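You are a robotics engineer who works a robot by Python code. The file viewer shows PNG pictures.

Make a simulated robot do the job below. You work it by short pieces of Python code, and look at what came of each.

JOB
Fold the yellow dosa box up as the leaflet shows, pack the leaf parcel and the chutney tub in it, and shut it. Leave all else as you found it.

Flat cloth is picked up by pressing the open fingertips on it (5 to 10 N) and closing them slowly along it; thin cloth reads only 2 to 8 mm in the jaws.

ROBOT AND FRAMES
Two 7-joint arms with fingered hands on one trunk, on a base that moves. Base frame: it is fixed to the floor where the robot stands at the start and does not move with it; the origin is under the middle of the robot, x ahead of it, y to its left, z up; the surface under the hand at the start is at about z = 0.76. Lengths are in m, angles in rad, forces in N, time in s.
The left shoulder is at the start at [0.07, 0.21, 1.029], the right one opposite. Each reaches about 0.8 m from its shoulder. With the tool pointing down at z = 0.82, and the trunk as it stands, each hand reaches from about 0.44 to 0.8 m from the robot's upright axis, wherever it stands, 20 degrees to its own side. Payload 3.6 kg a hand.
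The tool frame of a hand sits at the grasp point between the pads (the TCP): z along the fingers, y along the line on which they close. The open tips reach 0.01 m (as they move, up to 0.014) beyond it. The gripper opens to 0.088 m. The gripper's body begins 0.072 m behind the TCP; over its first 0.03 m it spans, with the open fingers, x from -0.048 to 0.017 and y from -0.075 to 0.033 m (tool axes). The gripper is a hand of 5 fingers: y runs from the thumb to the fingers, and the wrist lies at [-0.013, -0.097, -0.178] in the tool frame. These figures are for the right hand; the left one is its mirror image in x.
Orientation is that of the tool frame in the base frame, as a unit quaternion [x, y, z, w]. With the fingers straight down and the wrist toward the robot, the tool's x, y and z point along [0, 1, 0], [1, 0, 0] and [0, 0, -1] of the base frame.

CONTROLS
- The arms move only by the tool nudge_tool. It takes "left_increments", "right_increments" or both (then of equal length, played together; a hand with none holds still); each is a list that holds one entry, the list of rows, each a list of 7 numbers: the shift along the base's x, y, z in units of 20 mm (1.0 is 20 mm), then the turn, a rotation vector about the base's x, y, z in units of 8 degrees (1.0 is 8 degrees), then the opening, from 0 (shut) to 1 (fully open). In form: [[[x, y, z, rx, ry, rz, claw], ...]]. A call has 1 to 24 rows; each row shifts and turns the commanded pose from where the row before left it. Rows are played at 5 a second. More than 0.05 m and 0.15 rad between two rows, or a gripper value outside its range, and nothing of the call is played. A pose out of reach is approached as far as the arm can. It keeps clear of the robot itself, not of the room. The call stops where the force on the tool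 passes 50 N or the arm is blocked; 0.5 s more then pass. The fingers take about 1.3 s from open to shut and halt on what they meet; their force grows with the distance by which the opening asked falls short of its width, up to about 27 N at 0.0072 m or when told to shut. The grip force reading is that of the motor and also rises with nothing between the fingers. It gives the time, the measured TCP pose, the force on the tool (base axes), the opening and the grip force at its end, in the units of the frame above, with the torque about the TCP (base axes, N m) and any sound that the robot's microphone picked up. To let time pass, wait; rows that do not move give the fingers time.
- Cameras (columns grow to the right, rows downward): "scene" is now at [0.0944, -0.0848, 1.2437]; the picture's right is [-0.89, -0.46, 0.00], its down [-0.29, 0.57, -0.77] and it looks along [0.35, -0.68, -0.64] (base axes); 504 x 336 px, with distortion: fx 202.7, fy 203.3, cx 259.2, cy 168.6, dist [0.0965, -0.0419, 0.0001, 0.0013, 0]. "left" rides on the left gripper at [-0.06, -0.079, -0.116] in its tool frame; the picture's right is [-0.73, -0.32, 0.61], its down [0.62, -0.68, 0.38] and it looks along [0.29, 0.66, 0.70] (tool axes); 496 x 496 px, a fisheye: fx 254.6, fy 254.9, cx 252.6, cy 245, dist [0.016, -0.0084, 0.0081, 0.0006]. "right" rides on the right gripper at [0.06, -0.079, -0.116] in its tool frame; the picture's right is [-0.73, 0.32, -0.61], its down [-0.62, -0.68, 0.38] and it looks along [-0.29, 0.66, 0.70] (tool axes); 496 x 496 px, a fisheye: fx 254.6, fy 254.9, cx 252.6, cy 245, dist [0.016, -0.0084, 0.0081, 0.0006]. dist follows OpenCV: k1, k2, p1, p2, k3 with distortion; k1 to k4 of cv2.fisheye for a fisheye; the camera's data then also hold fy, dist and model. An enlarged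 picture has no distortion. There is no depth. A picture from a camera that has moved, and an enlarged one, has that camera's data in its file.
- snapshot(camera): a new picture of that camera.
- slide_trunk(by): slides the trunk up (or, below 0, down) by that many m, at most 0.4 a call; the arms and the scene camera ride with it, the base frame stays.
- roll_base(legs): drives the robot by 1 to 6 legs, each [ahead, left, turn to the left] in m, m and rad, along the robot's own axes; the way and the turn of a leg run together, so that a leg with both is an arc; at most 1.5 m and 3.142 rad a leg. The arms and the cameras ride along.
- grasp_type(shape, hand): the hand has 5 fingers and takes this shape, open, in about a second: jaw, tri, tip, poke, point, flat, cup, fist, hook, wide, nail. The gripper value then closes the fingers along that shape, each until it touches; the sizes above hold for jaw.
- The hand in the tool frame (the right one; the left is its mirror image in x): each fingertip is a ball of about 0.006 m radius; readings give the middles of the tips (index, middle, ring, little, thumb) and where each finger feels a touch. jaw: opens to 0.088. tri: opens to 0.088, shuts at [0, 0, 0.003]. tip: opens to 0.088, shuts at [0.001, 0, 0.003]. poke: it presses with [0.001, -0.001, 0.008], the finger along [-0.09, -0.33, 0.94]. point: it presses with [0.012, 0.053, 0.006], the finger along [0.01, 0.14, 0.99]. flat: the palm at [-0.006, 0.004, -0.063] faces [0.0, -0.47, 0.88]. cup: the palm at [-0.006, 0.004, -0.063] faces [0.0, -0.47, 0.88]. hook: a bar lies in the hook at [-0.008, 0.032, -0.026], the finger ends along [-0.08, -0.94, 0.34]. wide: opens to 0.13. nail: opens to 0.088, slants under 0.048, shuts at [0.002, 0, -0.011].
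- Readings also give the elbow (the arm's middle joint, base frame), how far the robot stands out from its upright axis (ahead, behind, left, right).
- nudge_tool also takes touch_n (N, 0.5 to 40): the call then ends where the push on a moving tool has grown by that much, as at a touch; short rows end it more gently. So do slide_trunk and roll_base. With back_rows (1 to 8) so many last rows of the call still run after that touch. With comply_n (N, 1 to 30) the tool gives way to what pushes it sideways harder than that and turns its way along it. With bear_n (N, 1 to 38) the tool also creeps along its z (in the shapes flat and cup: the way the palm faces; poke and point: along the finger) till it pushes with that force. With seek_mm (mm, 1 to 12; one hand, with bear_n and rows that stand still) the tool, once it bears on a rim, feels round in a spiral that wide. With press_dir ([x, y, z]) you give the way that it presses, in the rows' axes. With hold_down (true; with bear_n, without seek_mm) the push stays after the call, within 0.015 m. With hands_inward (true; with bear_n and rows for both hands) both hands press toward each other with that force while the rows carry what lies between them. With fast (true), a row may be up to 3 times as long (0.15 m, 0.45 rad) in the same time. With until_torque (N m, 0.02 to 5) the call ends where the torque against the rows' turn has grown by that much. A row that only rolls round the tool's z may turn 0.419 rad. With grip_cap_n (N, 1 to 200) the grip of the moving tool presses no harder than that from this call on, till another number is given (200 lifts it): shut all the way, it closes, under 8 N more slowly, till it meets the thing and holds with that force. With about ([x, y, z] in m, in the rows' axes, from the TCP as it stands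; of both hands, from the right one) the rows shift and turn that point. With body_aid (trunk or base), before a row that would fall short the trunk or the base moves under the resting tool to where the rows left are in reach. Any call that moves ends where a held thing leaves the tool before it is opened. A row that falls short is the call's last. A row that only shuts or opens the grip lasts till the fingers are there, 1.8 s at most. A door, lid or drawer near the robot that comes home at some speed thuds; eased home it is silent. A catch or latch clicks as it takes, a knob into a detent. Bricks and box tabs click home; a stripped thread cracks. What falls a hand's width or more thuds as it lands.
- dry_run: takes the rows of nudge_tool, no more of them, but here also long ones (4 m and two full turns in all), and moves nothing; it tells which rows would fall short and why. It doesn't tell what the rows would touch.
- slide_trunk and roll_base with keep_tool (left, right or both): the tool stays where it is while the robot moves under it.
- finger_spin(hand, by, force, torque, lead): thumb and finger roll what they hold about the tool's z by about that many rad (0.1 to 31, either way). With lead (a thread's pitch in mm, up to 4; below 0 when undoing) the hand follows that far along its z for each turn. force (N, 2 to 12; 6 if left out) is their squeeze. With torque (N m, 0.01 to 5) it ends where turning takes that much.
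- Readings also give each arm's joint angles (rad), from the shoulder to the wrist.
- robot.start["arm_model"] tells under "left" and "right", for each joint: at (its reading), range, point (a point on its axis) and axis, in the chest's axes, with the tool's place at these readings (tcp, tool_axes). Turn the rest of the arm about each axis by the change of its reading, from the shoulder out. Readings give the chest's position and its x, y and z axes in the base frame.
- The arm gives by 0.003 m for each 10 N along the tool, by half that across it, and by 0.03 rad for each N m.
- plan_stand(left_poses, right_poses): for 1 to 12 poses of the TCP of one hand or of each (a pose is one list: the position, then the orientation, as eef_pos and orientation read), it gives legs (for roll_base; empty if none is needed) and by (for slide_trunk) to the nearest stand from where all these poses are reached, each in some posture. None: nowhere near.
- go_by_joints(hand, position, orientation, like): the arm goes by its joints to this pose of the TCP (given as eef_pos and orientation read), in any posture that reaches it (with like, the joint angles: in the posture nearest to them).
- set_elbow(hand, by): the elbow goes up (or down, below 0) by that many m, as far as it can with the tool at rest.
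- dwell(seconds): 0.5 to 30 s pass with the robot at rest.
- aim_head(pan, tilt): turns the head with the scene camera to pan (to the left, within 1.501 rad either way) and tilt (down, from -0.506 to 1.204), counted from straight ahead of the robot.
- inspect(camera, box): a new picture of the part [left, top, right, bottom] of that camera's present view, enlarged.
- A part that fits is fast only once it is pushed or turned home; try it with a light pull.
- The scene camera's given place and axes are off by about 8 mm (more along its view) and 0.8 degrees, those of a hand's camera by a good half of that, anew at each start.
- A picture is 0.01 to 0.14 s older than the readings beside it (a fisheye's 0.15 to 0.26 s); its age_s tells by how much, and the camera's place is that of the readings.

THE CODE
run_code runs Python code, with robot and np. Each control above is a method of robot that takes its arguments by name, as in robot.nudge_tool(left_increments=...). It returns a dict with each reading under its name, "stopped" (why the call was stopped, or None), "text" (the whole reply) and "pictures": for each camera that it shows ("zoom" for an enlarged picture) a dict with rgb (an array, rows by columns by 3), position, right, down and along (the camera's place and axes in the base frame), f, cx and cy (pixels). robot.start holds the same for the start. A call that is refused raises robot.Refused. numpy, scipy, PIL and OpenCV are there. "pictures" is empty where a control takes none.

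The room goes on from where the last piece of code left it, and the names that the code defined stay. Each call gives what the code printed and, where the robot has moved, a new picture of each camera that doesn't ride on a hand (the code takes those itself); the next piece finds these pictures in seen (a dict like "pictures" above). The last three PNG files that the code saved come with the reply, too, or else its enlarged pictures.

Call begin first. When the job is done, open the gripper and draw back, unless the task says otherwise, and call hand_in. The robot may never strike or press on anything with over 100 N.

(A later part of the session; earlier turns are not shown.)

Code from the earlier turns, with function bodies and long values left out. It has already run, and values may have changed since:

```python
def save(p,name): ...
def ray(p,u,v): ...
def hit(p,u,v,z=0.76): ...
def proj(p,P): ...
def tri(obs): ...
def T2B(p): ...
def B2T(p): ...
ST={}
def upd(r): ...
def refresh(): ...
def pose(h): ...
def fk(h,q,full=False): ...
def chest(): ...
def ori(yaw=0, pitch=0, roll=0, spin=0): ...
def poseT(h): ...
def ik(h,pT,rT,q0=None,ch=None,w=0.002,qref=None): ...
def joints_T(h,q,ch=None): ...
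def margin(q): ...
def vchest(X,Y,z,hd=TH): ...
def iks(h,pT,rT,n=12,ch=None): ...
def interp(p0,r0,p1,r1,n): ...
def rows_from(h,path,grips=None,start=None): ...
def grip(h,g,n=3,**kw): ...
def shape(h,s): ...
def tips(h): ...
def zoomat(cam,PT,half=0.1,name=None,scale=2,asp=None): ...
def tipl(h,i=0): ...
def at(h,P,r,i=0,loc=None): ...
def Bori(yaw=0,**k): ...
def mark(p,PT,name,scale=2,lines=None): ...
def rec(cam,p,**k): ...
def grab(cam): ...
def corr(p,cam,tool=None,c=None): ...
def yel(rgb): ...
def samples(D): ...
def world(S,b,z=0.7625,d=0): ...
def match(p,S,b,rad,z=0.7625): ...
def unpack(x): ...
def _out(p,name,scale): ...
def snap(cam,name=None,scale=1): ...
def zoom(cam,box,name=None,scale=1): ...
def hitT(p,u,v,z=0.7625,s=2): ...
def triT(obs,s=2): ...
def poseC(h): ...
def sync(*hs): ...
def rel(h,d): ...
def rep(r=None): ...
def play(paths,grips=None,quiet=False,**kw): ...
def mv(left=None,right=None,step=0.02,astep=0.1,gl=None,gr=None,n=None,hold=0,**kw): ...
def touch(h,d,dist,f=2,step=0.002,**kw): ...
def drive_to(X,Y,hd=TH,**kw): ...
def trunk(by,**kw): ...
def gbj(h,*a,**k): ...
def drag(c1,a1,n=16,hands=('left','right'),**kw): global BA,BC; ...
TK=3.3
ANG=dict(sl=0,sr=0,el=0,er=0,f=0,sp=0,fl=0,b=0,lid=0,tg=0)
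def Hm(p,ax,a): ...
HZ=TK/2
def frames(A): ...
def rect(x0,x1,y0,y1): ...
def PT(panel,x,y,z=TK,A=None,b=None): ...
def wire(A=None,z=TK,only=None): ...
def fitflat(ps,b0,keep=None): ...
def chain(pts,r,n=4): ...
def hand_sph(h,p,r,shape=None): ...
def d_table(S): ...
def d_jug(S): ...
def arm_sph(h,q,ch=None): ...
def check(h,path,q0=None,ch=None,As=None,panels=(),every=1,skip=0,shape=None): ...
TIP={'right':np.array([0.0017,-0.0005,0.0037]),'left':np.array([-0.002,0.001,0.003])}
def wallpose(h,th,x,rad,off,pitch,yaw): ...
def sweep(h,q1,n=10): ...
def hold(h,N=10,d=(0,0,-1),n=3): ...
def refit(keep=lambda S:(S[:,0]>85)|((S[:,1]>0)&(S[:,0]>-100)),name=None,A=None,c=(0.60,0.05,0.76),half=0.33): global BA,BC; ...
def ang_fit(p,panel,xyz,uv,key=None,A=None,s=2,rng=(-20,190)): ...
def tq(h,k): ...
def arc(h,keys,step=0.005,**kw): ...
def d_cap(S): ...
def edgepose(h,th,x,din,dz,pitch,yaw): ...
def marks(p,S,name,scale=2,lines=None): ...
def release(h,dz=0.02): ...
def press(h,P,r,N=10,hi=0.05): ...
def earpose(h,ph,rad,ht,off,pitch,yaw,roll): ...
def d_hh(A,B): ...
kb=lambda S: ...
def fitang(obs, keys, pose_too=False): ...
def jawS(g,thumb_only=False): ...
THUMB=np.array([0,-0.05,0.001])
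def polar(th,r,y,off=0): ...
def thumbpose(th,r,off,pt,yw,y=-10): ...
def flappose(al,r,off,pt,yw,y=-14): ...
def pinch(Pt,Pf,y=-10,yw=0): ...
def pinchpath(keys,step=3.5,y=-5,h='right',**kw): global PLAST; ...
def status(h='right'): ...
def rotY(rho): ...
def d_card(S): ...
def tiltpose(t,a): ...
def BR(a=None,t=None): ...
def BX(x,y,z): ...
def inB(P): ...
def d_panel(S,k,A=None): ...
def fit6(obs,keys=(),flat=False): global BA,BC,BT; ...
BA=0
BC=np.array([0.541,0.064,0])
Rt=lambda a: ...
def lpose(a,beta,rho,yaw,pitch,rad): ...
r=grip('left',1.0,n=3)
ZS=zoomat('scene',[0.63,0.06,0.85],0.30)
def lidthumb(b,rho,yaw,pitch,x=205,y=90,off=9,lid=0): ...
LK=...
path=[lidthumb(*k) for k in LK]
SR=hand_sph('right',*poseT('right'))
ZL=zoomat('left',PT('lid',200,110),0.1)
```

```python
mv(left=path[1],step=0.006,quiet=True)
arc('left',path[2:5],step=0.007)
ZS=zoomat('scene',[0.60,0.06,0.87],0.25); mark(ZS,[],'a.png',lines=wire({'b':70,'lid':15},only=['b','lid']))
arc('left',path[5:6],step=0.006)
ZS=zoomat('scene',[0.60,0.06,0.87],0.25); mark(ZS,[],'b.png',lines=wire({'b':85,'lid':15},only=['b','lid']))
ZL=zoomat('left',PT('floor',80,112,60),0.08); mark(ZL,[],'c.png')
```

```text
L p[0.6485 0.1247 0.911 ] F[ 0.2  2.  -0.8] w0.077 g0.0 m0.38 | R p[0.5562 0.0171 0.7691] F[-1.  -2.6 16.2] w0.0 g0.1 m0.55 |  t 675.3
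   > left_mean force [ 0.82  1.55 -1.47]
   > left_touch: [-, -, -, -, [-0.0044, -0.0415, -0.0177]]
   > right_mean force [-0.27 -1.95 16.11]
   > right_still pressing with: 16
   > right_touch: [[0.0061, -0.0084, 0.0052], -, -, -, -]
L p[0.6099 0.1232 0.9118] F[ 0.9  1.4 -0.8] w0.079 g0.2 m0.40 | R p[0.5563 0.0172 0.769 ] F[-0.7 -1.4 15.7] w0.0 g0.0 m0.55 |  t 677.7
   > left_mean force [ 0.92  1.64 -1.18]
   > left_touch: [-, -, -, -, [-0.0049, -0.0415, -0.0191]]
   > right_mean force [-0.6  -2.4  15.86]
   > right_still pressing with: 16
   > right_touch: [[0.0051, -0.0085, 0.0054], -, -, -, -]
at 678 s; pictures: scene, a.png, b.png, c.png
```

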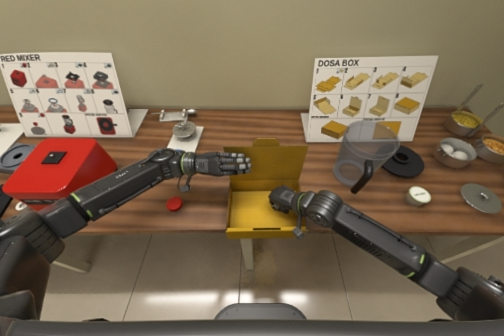

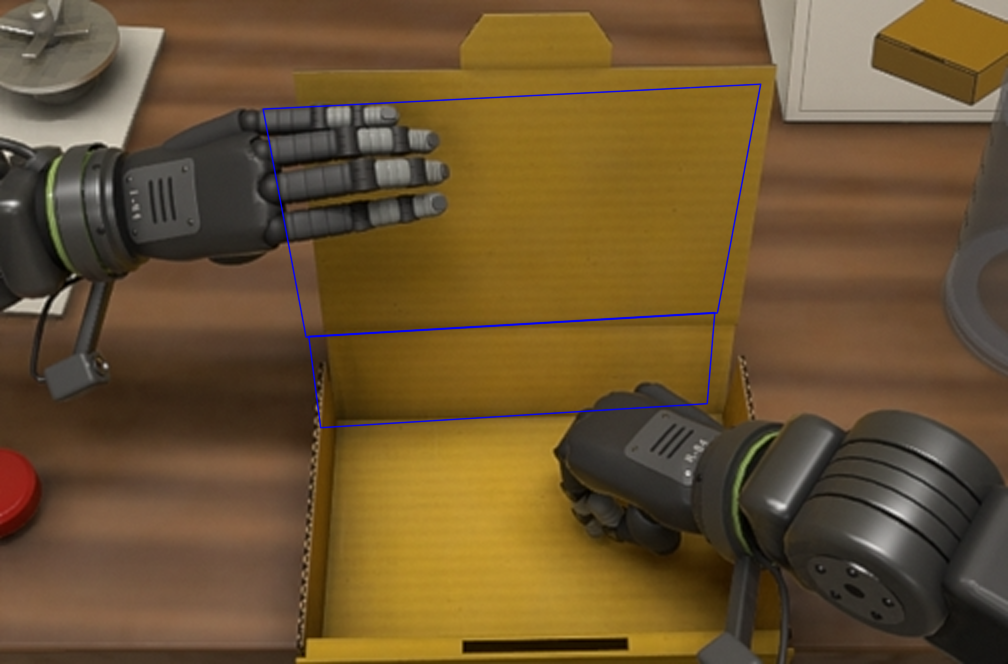

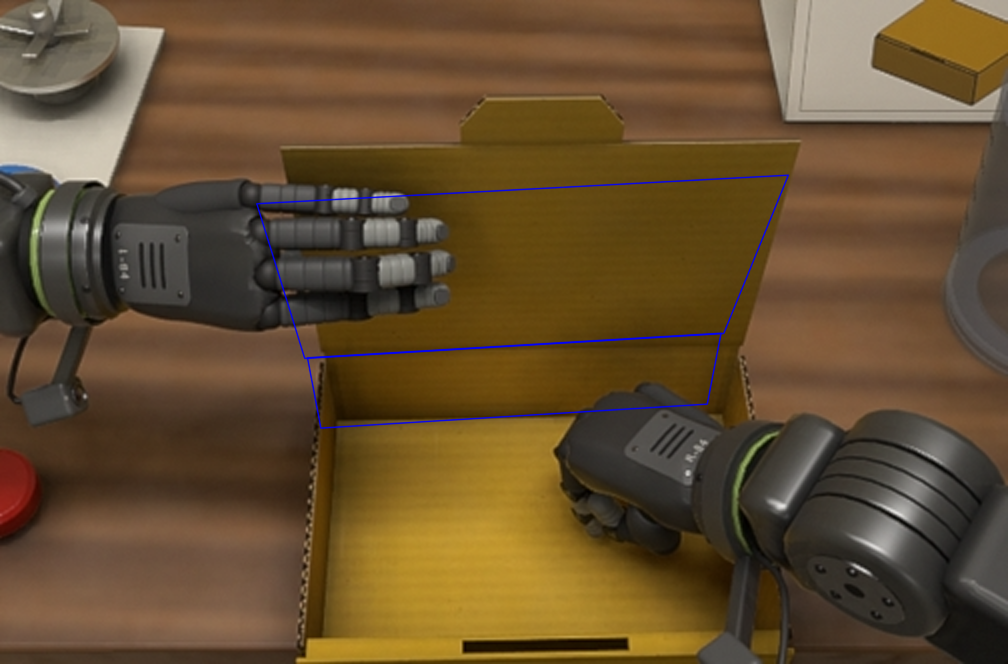

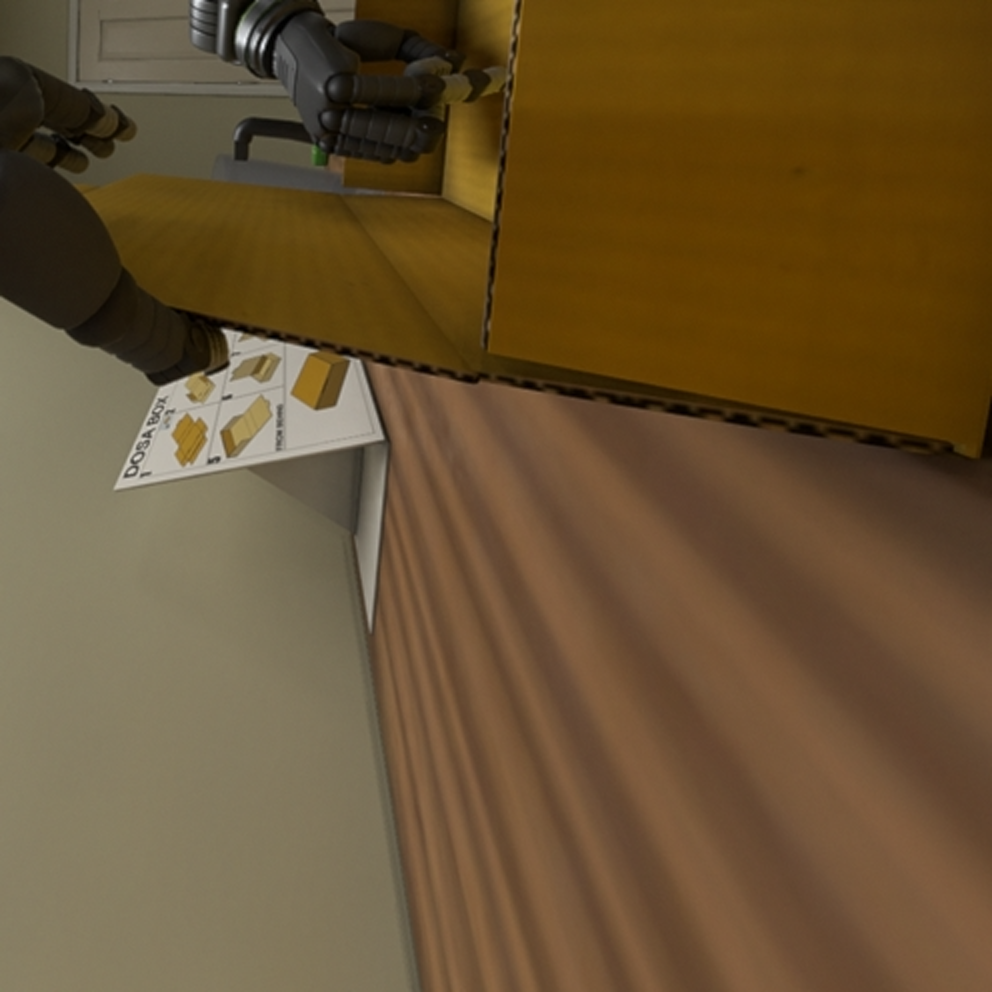

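```python
ANG.update(b=84,lid=12)
fit6([(ZS,'lid',(301.7,112.8,TK),(281,148)),(ZS,'lid',(301.7,-112.8,TK),(801,141)),(ZS,'lid',(143,-112.8,TK),(744,343)),(ZS,'b',(81,110,TK),(338,419)),(ZS,'sl',(78,173.7,HZ),(322,359)),(ZS,'sr',(78,-173.7,HZ),(742,356)),(ZS,'f',(-143,113,0),(297,661)),
 (ZL,'sl',(78,173.7,0),(485,349)),(ZL,'sl',(78,111,0),(980,456)),(ZL,'lid',(143,112.8,HZ),(480,378))],('b','lid'),flat=True)
print(inB(tips('left')[4]))
arc('left',[lidthumb(90,52,-96,60,205,90,14,lid=14),lidthumb(90,56,-98,60,205,90,14,lid=26)],step=0.004)
ZL=zoomat('left',PT('floor',80,112,60),0.08); mark(ZL,[],'c.png')
arc('left',[lidthumb(85,48,-92,60,205,90,14,lid=8),lidthumb(70,38,-86,60,205,90,14),lidthumb(55,28,-82,58,205,90,18)],step=0.007)
ZS=zoomat('scene',[0.60,0.06,0.87],0.27); mark(ZS,[],'b.png')
ZL=zoomat('left',PT('floor',100,112,70),0.12); mark(ZL,[],'a.png')
```

```text
box [0.5394 0.0433] yaw 1.3 z 0.0 tilt,roll [0. 0.] {'b': 85.9, 'lid': 4.3} err [0.7 1.3 3.5 2.8 5.4 1.3 2.5 4.5 2.8 4.9]
[101.405  102.9086 124.5905]
L p[0.5692 0.1139 0.909 ] F[ 2.5  5.7 -0.9] w0.0784 g0.1 m0.42 | R p[0.5555 0.0179 0.7676] F[-2.  -3.1 16.6] w0.0 g0.0 m0.55 |  t 683.7
   > left_mean force [ 3.52  6.06 -0.64]
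   > left_touch: [-, -, -, [0.0438, 0.0146, -0.0642], [-0.0049, -0.0398, -0.0279]]
   > right_mean force [-2.7  -3.49 15.29]
   > right_still pressing with: 16
   > right_touch: [[0.0072, -0.0112, 0.0025], -, -, -, -]
L p[0.6908 0.1129 0.8934] F[-0.8  2.7  1. ] w0.0765 g0.2 m0.31 | R p[0.5531 0.0175 0.768 ] F[-2.1 -3.8 15.9] w0.0 g0.0 m0.55 |  t 689.1
   > left_mean force [0.42 3.68 0.19]
   > left_touch: [-, -, -, -, [-0.0039, -0.0339, -0.0389]]
   > right_mean force [-3.04 -3.58 16.42]
   > right_still pressing with: 16
   > right_touch: [[0.0052, -0.0095, 0.0039], -, -, -, -]
at 690 s; pictures: scene, c.png, b.png, a.png
```

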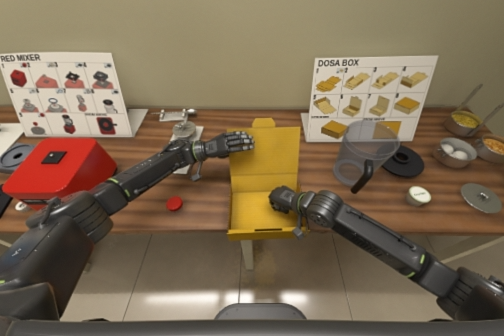

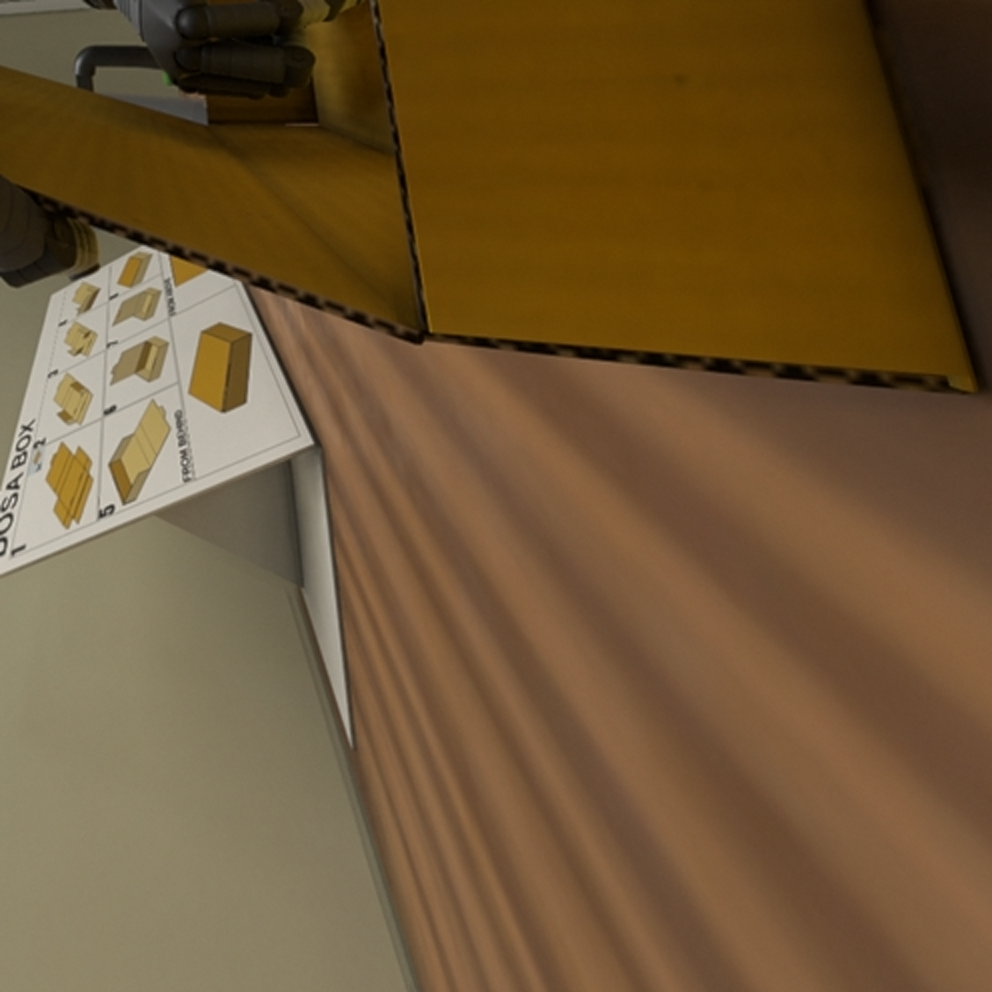

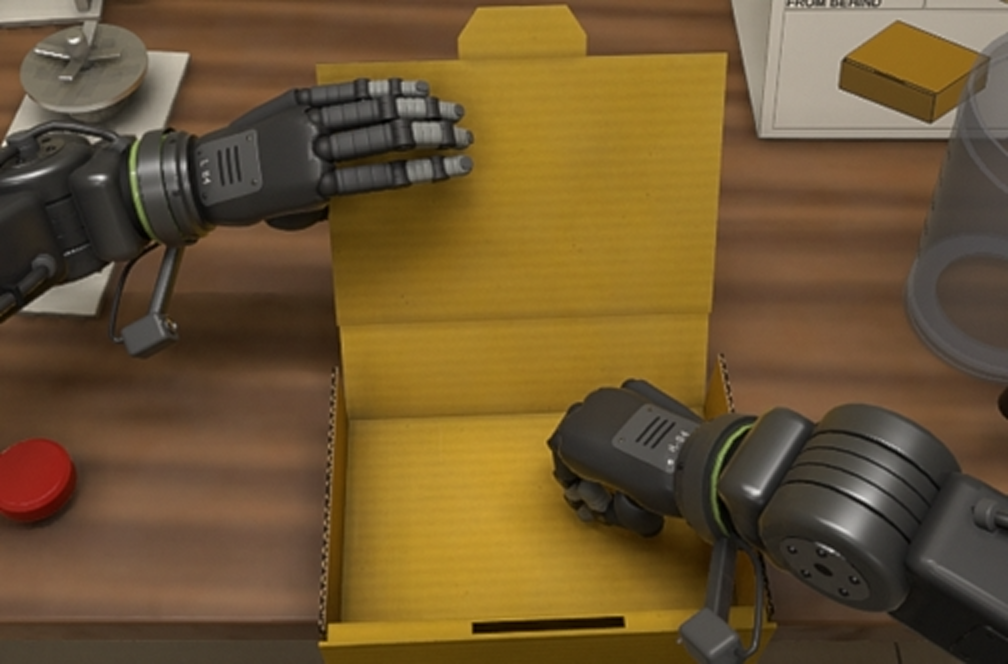

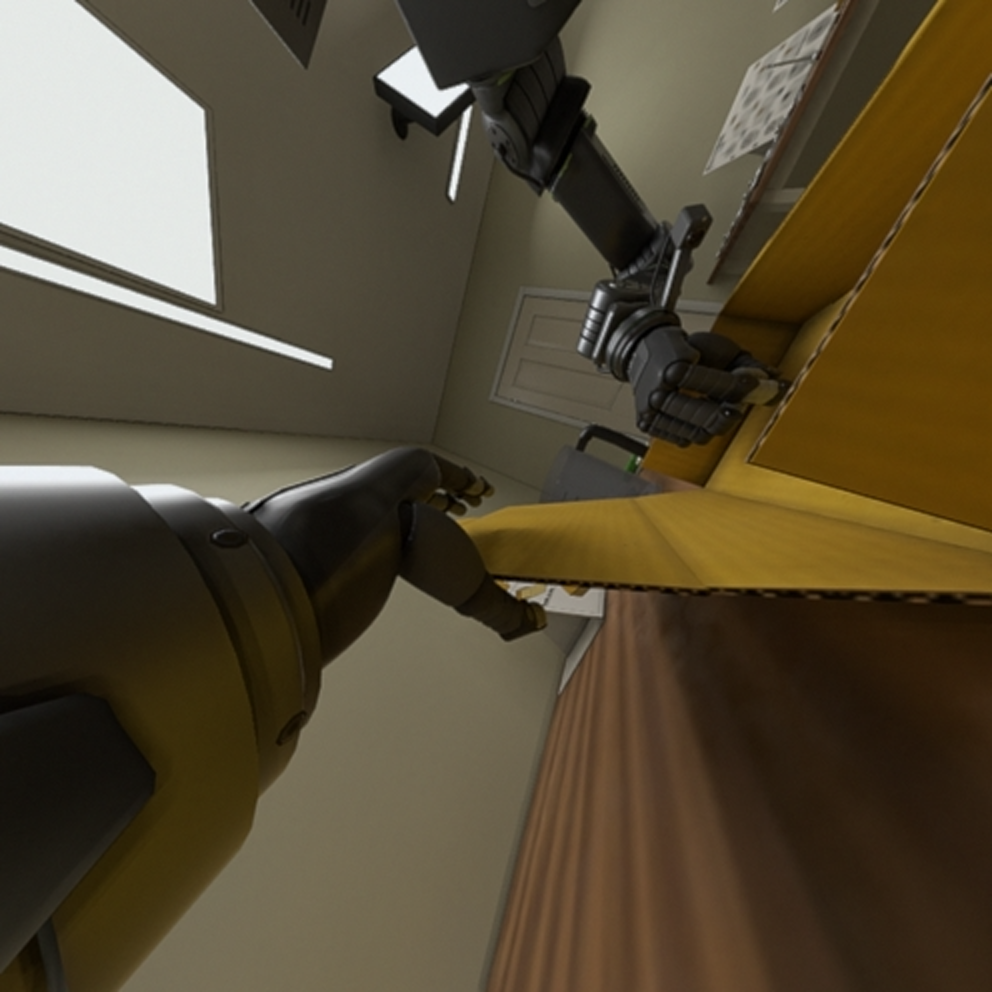

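```python
mv(left=rel('left',[0,0.06,0.0]),step=0.006)
mv(left=rel('left',[-0.03,0.05,0.03]),quiet=True)
release('right',0.03); mv(right=rel('right',[-0.01,0,0.07]),quiet=True); mv(right=rel('right',[-0.03,-0.13,0.02]),quiet=True)
ZS=zoomat('scene',[0.60,0.05,0.85],0.30); mark(ZS,[],'b.png')
ZL=zoomat('left',PT('floor',100,112,100),0.17); mark(ZL,[],'a.png')
```

```text
L p[0.6919 0.173  0.8921] F[-0.4 -0.2  0.6] w0.0848 g0.0 m0.17 | R p[0.5534 0.0178 0.7679] F[-1.5 -2.4 16.7] w0.0 g0.1 m0.55 |  t 694.5
   > right_still pressing with: 16
   > right_touch: [[0.0053, -0.0094, 0.0047], -, -, -, -]
at 702 s; pictures: scene, b.png, a.png
```

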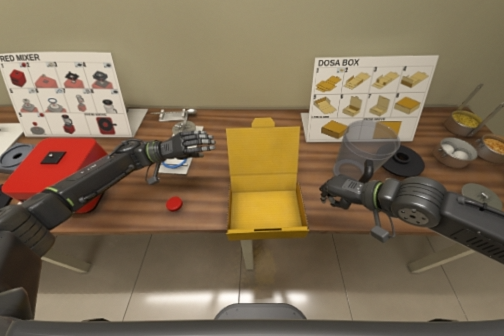

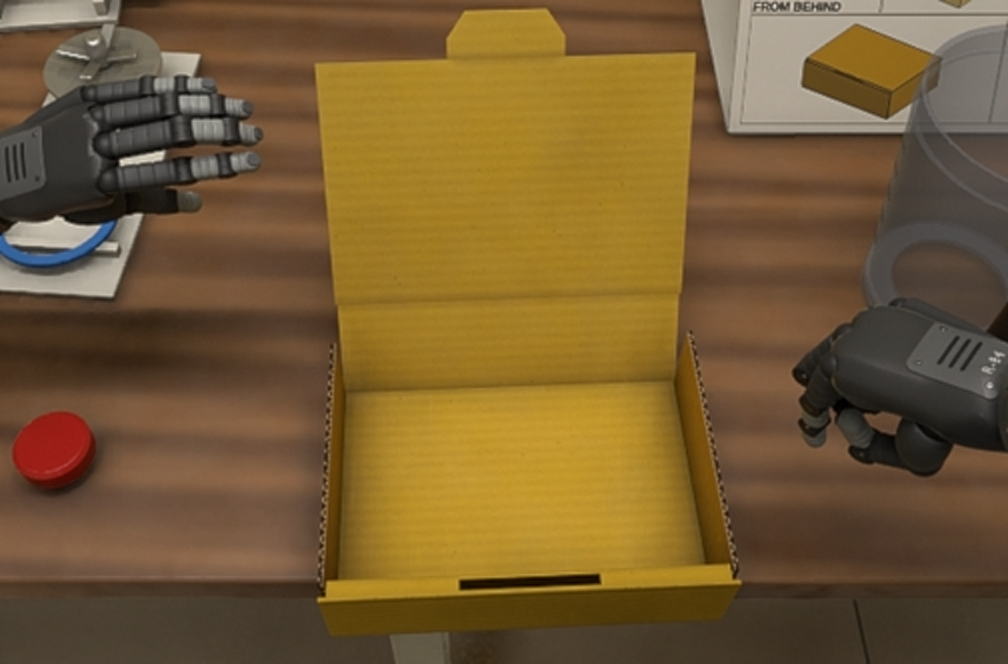

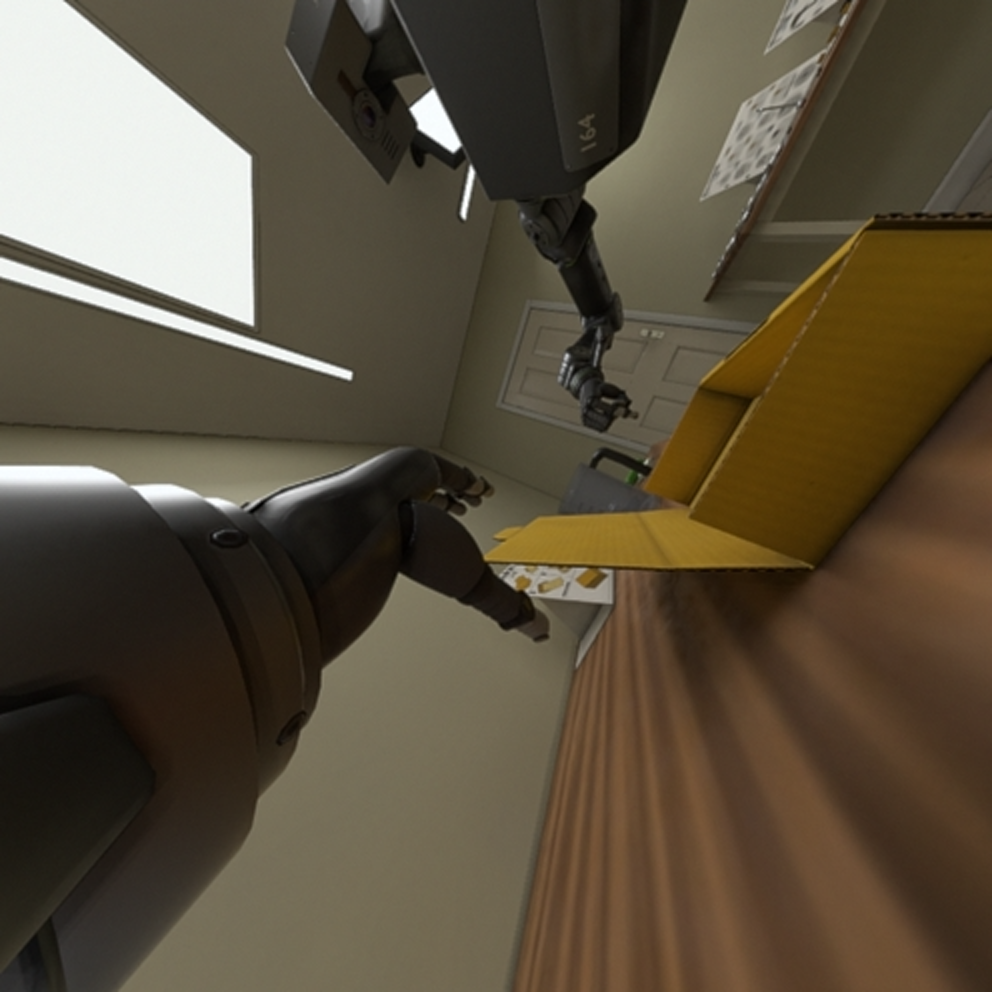

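```python
refresh()
print(status('left')); print(status('right'))
print(BC,BA,ANG)
```

```text
[[105.4, 147.2, 196.1], [118.1, 147.2, 204.2], [129.8, 152.0, 212.7], [136.4, 167.8, 223.1], [142.2, 200.6, 121.3]] 0.0848
None
[[-27.9, -152.2, 121.9], [-28.7, -169.5, 161.6], [-23.0, -181.4, 166.6], [-16.3, -190.2, 172.3], [-38.2, -159.6, 155.8]] 0.0
None
[0.5394 0.0433 0.    ] 0.02219652012325648 {'sl': 91, 'sr': 91, 'el': 90, 'er': 90, 'f': 89, 'sp': 90, 'fl': 88, 'b': 85.87711517020854, 'lid': 4.349769626804712, 'tg': 0}
at 703 s; pictures: scene
```

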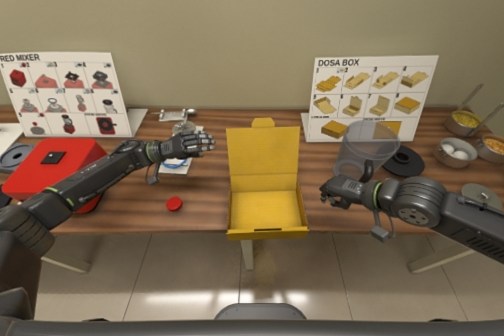

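```python
import inspect as _i
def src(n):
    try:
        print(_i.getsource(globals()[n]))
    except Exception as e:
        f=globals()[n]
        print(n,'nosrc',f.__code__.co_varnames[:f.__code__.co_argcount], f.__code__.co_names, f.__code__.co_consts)
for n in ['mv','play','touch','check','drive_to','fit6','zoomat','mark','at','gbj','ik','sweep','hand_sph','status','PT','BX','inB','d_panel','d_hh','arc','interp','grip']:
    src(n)
```

```text
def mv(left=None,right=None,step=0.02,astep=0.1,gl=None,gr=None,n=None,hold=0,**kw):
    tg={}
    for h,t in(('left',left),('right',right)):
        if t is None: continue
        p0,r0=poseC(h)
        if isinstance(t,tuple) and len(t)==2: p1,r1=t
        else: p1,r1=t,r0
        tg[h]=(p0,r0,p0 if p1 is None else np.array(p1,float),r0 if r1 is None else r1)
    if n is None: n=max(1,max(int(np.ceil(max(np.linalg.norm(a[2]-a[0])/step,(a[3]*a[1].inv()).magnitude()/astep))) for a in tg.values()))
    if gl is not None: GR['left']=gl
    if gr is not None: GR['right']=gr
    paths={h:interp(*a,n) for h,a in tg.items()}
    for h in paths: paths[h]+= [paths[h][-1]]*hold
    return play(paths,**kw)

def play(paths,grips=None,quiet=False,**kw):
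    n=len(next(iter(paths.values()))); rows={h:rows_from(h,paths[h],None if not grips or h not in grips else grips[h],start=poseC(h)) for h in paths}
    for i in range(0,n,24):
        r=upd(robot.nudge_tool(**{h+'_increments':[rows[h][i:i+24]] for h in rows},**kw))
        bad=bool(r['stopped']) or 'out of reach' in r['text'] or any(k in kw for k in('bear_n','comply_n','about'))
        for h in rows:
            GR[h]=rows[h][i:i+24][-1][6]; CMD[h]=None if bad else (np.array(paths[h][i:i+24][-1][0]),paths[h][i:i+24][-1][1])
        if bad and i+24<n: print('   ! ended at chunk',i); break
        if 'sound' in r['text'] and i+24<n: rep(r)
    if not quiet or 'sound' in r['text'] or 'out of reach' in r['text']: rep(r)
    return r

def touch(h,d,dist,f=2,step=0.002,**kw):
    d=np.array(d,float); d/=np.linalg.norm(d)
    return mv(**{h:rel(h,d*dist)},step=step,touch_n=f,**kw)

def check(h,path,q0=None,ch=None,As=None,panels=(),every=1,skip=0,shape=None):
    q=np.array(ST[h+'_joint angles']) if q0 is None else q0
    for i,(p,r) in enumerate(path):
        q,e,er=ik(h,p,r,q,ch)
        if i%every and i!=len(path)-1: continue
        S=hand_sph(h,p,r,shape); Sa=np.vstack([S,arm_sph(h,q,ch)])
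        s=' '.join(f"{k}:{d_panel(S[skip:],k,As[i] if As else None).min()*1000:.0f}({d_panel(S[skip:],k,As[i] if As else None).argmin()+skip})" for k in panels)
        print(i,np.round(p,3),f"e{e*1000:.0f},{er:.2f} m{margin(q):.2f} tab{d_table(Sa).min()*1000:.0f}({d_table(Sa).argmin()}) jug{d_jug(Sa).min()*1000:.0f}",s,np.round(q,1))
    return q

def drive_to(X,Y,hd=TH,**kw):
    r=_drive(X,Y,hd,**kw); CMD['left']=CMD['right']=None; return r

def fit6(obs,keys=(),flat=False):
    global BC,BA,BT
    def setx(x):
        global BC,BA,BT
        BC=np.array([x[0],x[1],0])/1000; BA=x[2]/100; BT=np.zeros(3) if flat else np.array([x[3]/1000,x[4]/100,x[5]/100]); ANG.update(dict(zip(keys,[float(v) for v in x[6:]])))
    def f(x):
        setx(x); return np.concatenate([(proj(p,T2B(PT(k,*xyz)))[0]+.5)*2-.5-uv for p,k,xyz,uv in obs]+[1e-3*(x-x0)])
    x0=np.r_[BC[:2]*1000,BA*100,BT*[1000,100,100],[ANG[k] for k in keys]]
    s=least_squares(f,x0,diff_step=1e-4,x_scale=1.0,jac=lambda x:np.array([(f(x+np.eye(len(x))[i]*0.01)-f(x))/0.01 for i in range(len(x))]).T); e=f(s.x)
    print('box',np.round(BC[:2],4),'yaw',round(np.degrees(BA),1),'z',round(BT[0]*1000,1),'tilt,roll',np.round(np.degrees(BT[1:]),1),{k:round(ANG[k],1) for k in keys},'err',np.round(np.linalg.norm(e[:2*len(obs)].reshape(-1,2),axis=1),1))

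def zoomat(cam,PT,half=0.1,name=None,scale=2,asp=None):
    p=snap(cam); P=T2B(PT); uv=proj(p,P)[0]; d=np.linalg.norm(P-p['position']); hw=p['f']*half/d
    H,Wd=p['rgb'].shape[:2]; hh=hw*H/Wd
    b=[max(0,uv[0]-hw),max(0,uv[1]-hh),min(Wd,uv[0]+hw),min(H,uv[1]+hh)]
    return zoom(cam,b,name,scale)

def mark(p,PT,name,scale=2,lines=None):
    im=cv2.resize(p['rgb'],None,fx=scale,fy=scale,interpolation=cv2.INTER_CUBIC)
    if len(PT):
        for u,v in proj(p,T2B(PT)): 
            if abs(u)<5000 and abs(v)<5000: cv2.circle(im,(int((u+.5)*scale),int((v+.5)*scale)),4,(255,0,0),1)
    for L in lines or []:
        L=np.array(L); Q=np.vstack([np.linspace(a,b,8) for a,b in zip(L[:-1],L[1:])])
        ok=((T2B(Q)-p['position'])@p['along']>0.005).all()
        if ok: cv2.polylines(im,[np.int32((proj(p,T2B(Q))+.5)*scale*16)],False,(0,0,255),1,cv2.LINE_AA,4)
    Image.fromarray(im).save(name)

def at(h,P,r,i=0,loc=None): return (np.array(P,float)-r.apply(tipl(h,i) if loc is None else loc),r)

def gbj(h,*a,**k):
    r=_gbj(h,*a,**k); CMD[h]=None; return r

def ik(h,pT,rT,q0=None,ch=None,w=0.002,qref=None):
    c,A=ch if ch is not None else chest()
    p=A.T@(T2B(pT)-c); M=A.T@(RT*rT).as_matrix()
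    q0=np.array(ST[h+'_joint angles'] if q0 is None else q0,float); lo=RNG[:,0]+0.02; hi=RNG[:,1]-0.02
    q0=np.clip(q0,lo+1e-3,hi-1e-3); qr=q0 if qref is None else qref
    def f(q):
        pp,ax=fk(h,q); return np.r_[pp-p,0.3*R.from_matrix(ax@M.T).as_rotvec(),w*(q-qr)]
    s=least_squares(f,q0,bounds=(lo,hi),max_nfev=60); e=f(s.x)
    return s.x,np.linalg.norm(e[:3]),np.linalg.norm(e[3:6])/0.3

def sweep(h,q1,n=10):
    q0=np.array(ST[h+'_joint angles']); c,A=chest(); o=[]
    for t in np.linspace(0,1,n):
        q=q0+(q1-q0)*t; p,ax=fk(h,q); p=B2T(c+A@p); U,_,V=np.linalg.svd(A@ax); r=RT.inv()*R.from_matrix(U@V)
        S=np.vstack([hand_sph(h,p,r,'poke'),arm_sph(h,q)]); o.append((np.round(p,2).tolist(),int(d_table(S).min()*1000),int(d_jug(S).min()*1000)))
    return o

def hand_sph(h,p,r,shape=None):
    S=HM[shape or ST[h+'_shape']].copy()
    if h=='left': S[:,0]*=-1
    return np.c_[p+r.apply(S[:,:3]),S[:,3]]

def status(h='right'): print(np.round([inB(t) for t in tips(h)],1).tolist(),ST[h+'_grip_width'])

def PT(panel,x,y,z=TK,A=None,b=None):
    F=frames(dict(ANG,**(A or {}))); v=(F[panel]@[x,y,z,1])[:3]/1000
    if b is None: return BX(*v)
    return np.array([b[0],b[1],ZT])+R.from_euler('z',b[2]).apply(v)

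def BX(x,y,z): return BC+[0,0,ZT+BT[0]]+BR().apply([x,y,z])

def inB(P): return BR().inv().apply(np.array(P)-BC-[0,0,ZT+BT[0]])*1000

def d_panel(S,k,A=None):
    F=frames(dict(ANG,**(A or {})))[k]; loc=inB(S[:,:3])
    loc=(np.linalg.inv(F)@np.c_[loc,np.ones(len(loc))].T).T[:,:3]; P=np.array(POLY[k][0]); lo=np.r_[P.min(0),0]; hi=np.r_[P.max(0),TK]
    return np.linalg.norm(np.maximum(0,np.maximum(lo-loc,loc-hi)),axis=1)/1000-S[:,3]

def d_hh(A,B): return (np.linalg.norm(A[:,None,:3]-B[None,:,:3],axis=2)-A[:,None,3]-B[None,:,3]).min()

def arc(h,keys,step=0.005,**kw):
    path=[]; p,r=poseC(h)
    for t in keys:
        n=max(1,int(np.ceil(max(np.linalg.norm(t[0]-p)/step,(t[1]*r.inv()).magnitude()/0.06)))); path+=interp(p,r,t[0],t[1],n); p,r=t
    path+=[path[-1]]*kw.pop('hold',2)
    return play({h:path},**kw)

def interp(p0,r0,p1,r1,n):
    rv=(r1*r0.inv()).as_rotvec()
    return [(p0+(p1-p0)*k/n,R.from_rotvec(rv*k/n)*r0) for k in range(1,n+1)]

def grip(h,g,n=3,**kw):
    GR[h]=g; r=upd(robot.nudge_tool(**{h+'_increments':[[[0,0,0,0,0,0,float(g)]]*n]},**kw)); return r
at 703 s; pictures: none, as the robot has not moved
```

```python
zl=zoom('scene',[300,48,444,146],name='leaf.png',scale=2)
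```

```text
at 703 s; pictures: leaf.png
```

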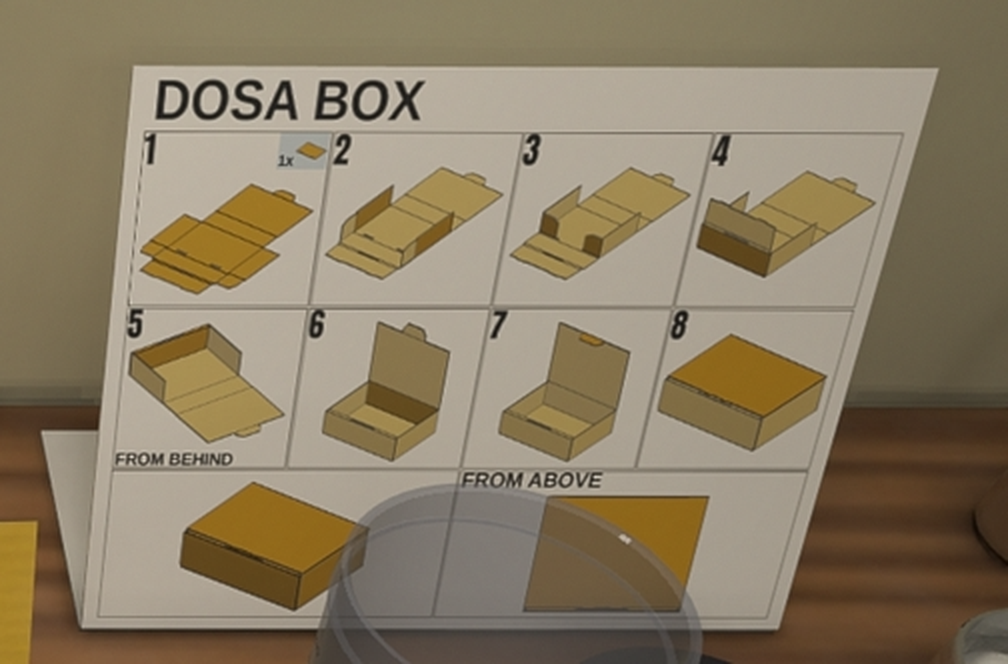

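```python
ANG['b']=59;ANG['lid']=4
obs=[(ZS,'lid',(301.7,112.8,TK),(315,65)),(ZS,'lid',(301.7,-112.8,TK),(695,53)),(ZS,'lid',(143,112.8,TK),(335,305)),(ZS,'lid',(143,-112.8,TK),(682,293)),
(ZS,'sl',(78,173.7,HZ),(333,345)),(ZS,'sr',(78,-173.7,HZ),(691,333)),(ZS,'f',(-143,113,0),(317,601)),(ZS,'f',(-143,-113,0),(741,581)),
(ZL,'lid',(301.7,112.8,TK),(484,560)),(ZL,'sl',(78,173.7,HZ),(690,518))]
fit6(obs,('b','lid'),flat=True)
for h in('left','right'): print(h,np.round(poseT(h)[0],3),np.round(ST[h+'_joint angles'],2),ST[h+'_shape'])
print({k:v for k,v in ST.items() if k not in('text','pictures') and not k.startswith('left') and not k.startswith('right')})
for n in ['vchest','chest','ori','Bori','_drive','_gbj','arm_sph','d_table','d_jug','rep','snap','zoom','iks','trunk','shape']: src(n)
print(TIP,THUMB)
```

```text
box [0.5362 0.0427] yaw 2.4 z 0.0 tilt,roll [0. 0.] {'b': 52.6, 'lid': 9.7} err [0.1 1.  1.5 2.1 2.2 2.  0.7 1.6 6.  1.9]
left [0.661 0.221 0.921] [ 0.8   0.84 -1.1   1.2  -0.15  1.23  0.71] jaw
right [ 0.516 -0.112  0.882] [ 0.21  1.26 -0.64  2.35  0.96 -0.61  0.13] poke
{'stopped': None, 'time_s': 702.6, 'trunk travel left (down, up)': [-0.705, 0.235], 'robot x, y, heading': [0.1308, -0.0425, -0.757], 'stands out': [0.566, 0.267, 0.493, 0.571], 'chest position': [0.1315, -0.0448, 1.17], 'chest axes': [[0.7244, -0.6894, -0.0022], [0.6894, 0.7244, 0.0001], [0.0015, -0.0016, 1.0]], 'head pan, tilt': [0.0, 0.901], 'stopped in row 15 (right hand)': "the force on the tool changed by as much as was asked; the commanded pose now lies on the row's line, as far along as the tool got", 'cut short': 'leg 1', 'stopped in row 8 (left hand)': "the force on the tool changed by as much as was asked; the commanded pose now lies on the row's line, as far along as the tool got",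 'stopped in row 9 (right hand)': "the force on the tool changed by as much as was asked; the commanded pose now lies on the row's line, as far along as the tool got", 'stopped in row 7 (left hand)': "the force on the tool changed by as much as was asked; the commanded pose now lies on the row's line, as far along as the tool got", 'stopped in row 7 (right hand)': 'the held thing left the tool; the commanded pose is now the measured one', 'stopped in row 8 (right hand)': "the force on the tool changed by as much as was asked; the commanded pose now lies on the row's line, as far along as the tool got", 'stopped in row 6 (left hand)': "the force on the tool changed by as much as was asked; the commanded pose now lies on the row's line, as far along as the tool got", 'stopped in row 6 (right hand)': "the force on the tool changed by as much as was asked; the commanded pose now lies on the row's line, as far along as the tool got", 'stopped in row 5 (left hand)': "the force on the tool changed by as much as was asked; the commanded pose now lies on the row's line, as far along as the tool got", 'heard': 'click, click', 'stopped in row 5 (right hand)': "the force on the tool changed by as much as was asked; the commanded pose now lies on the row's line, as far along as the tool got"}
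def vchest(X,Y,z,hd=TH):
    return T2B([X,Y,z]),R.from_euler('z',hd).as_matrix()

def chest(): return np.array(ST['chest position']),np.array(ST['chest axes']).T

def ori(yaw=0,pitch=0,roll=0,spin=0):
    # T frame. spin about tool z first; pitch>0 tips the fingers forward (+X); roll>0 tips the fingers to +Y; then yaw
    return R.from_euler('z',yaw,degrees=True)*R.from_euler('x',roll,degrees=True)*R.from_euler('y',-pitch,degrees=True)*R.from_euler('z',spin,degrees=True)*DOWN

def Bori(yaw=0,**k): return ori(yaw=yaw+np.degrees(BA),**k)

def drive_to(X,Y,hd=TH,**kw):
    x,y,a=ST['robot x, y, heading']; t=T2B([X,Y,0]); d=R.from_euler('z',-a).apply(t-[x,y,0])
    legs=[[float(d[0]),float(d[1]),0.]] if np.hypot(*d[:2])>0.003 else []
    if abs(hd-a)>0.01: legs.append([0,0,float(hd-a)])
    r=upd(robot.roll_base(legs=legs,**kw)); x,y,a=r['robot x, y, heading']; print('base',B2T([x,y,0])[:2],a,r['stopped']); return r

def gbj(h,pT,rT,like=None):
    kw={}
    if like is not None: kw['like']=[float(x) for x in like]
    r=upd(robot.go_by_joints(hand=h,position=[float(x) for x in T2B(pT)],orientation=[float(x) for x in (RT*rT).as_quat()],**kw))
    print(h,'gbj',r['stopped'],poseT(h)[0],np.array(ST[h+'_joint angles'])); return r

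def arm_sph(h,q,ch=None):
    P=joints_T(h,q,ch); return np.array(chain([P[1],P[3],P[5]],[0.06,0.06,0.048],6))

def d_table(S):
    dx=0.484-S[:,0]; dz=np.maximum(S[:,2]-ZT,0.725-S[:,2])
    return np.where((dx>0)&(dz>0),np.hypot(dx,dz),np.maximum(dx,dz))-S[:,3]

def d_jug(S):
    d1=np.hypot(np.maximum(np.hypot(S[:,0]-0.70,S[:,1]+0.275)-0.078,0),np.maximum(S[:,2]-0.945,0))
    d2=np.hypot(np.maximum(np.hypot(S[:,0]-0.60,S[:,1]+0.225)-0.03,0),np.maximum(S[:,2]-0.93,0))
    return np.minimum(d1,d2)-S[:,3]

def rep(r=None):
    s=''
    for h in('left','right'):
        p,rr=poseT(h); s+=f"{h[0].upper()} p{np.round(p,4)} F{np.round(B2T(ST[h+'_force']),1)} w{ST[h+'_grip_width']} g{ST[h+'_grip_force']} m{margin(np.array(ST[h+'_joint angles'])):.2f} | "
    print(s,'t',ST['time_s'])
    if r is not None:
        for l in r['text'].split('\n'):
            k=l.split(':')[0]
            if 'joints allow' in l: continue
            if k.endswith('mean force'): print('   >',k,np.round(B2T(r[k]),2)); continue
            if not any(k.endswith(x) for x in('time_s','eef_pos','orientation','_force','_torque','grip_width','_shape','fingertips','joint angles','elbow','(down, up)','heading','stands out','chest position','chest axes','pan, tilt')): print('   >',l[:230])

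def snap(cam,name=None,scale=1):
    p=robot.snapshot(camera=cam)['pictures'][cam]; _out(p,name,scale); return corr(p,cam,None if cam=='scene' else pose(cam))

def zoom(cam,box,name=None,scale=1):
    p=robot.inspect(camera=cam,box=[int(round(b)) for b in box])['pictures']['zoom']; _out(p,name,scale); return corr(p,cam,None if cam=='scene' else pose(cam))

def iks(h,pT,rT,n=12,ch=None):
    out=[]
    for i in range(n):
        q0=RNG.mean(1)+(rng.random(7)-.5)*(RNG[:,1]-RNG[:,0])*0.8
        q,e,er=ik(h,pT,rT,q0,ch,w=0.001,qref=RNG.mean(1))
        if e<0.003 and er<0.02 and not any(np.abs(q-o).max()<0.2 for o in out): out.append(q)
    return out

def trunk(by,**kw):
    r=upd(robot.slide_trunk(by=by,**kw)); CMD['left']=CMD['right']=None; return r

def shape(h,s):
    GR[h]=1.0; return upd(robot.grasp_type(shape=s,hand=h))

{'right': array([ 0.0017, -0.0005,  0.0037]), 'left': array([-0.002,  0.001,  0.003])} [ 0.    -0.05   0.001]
at 703 s; pictures: none, as the robot has not moved
```

```python
drive_to(0.05,0.059)
for yaw,pitch in((30,35),(30,50),(20,60),(40,50)):
    r=Bori(yaw,pitch=pitch)
    P0=BX(-0.100,0.0,0.045); P1=BX(-0.0875,0,0.045)
    print(yaw,pitch)
    check('right',[at('right',P0+[0,0,0.08],r,loc=TIP['right']),at('right',P0,r,loc=TIP['right']),at('right',P1,r,loc=TIP['right']),at('right',P1+[0.05,0,0],r,loc=TIP['right'])],panels=('f',),skip=2)
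```

```text
base [0.0495 0.0591] -0.761 None
30 35
0 [0.436 0.036 0.887] e0,0.00 m0.10 tab128(0) jug235 f:66(2) [-0.2  0.4 -0.6  2.4 -0.  -0.8  0.3]
1 [0.436 0.036 0.807] e0,0.00 m0.34 tab59(0) jug233 f:10(16) [-0.3  0.4 -0.6  2.2 -0.1 -0.5  0.3]
2 [0.448 0.037 0.807] e0,0.00 m0.37 tab51(0) jug226 f:-1(2) [-0.2  0.4 -0.6  2.1 -0.1 -0.5  0.3]
3 [0.498 0.037 0.807] e0,0.00 m0.49 tab39(0) jug197 f:-12(44) [-0.1  0.4 -0.6  2.   0.  -0.5  0.3]
30 50
0 [0.435 0.036 0.887] e0,0.00 m0.20 tab128(0) jug235 f:66(2) [-0.4  0.3 -0.4  2.3  0.2 -0.3 -0.2]
1 [0.435 0.036 0.807] e0,0.00 m0.48 tab59(0) jug235 f:14(2) [-0.4  0.3 -0.5  2.   0.2 -0.  -0.1]
2 [0.448 0.036 0.807] e0,0.00 m0.50 tab51(0) jug228 f:1(2) [-0.4  0.3 -0.5  2.   0.2 -0.  -0.1]
3 [0.498 0.036 0.807] e0,0.00 m0.61 tab38(46) jug197 f:-12(44) [-0.2  0.3 -0.5  1.9  0.3 -0.1 -0.1]
20 60
0 [0.434 0.036 0.886] e0,0.00 m0.31 tab128(0) jug242 f:63(46) [-0.5  0.1 -0.4  2.2  0.4  0.  -0.5]
1 [0.434 0.036 0.806] e0,0.00 m0.59 tab59(0) jug242 f:16(2) [-0.5  0.2 -0.5  1.9  0.4  0.3 -0.4]
2 [0.447 0.036 0.806] e0,0.00 m0.58 tab51(0) jug235 f:3(2) [-0.4  0.2 -0.5  1.9  0.4  0.3 -0.4]
3 [0.497 0.036 0.806] e0,0.00 m0.55 tab33(46) jug208 f:-9(45) [-0.3  0.2 -0.5  1.8  0.4  0.2 -0.4]
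40 50
0 [0.436 0.035 0.887] e0,0.00 m0.23 tab128(0) jug226 f:65(46) [-0.3  0.5 -0.5  2.3  0.4 -0.2 -0.1]
1 [0.436 0.035 0.807] e0,0.00 m0.50 tab60(0) jug225 f:10(25) [-0.2  0.5 -0.6  2.   0.4  0.  -0.1]
2 [0.448 0.036 0.807] e0,0.00 m0.53 tab51(0) jug217 f:0(26) [-0.2  0.5 -0.6  2.   0.4  0.  -0.1]
3 [0.498 0.036 0.807] e0,0.00 m0.65 tab37(46) jug182 f:-12(42) [-0.   0.5 -0.7  1.9  0.5  0.  -0.1]
at 704 s; pictures: scene
```

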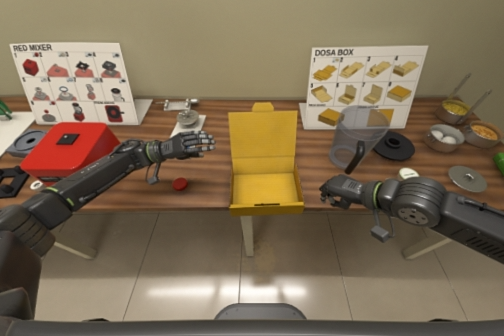

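```python
r=Bori(30,pitch=50)
P0=BX(-0.102,0.0,0.040)
mv(right=at('right',P0+[-0.01,0,0.085],r,loc=TIP['right']),quiet=True)
mv(right=at('right',P0,r,loc=TIP['right']),step=0.012,hold=2)
status('right')
mv(right=rel('right',[0.035,0.0015,0]),step=0.003,hold=2,touch_n=4)
status('right')
z=zoomat('scene',BX(0.04,0,0.06),0.25,'a.png')
```

```text
L p[0.5849 0.2228 0.9201] F[-0.5 -0.3  0.4] w0.0848 g0.1 m0.18 | R p[0.4336 0.0364 0.8033] F[-1.1 -0.9 -0.5] w0.0 g0.0 m0.49 |  t 708.6
   > left_mean force [-0.03 -0.47 -0.17]
   > right_mean force [ 0.37  0.35 -0.48]
[[-102.7, 1.2, 43.7], [-126.7, -25.5, 68.0], [-126.6, -39.5, 69.2], [-125.4, -51.4, 72.6], [-130.0, -11.6, 63.8]] 0.0
L p[0.5849 0.2228 0.9201] F[ 0.7  0.1 -0.4] w0.0848 g0.1 m0.18 | R p[0.4671 0.0376 0.8024] F[ 0.1 -0.3  0.9] w0.0 g0.0 m0.56 |  t 711.6
   > left_mean force [-0.15  0.41  0.17]
   > right_mean force [-0.08 -0.26  0.27]
[[-68.0, 0.7, 41.0], [-93.2, -25.7, 67.1], [-93.1, -39.7, 68.3], [-91.9, -51.6, 71.7], [-96.5, -11.8, 62.9]] 0.0
at 712 s; pictures: scene, a.png
```

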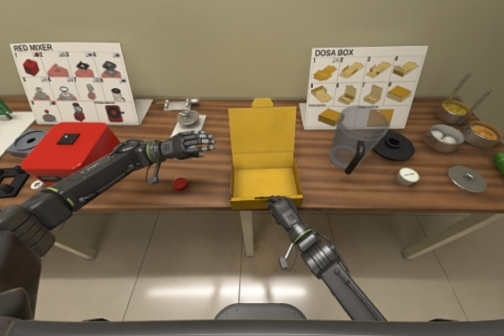

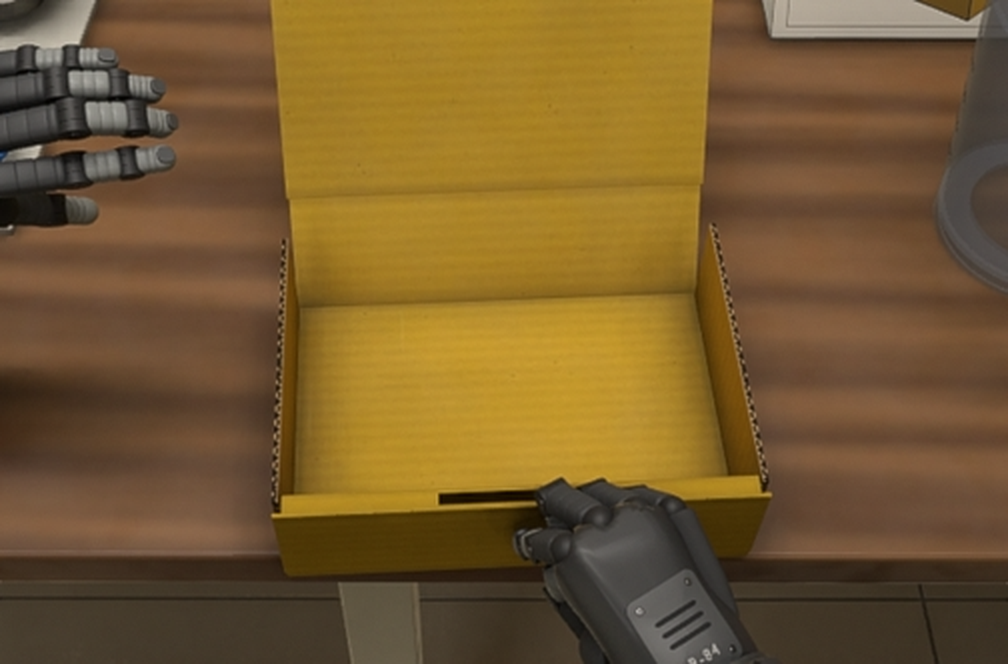

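```python
mv(right=rel('right',[0.032,0.0015,0]),step=0.003,hold=2,touch_n=4)
status('right')
mv(right=rel('right',[-0.03,0,0.0]),step=0.01,quiet=True)
mv(right=rel('right',[-0.03,-0.16,0.09]),step=0.02,quiet=True,hold=1)
ZS=zoomat('scene',BX(0.09,0,0.09),0.28,'a.png')
```

```text
L p[0.5849 0.2229 0.9201] F[ 0.8 -0.6  0.2] w0.0848 g0.1 m0.18 | R p[0.4997 0.0382 0.8028] F[-0.9  0.1 -0.2] w0.0 g0.1 m0.63 |  t 714.4
   > left_mean force [-0.03 -0.07  0.04]
   > right_mean force [-0.19 -0.38 -0.01]
[[-35.5, -0.0, 41.5], [-60.7, -26.4, 67.5], [-60.6, -40.5, 68.6], [-59.5, -52.4, 72.1], [-63.9, -12.5, 63.3]] 0.0
at 718 s; pictures: scene, a.png
```

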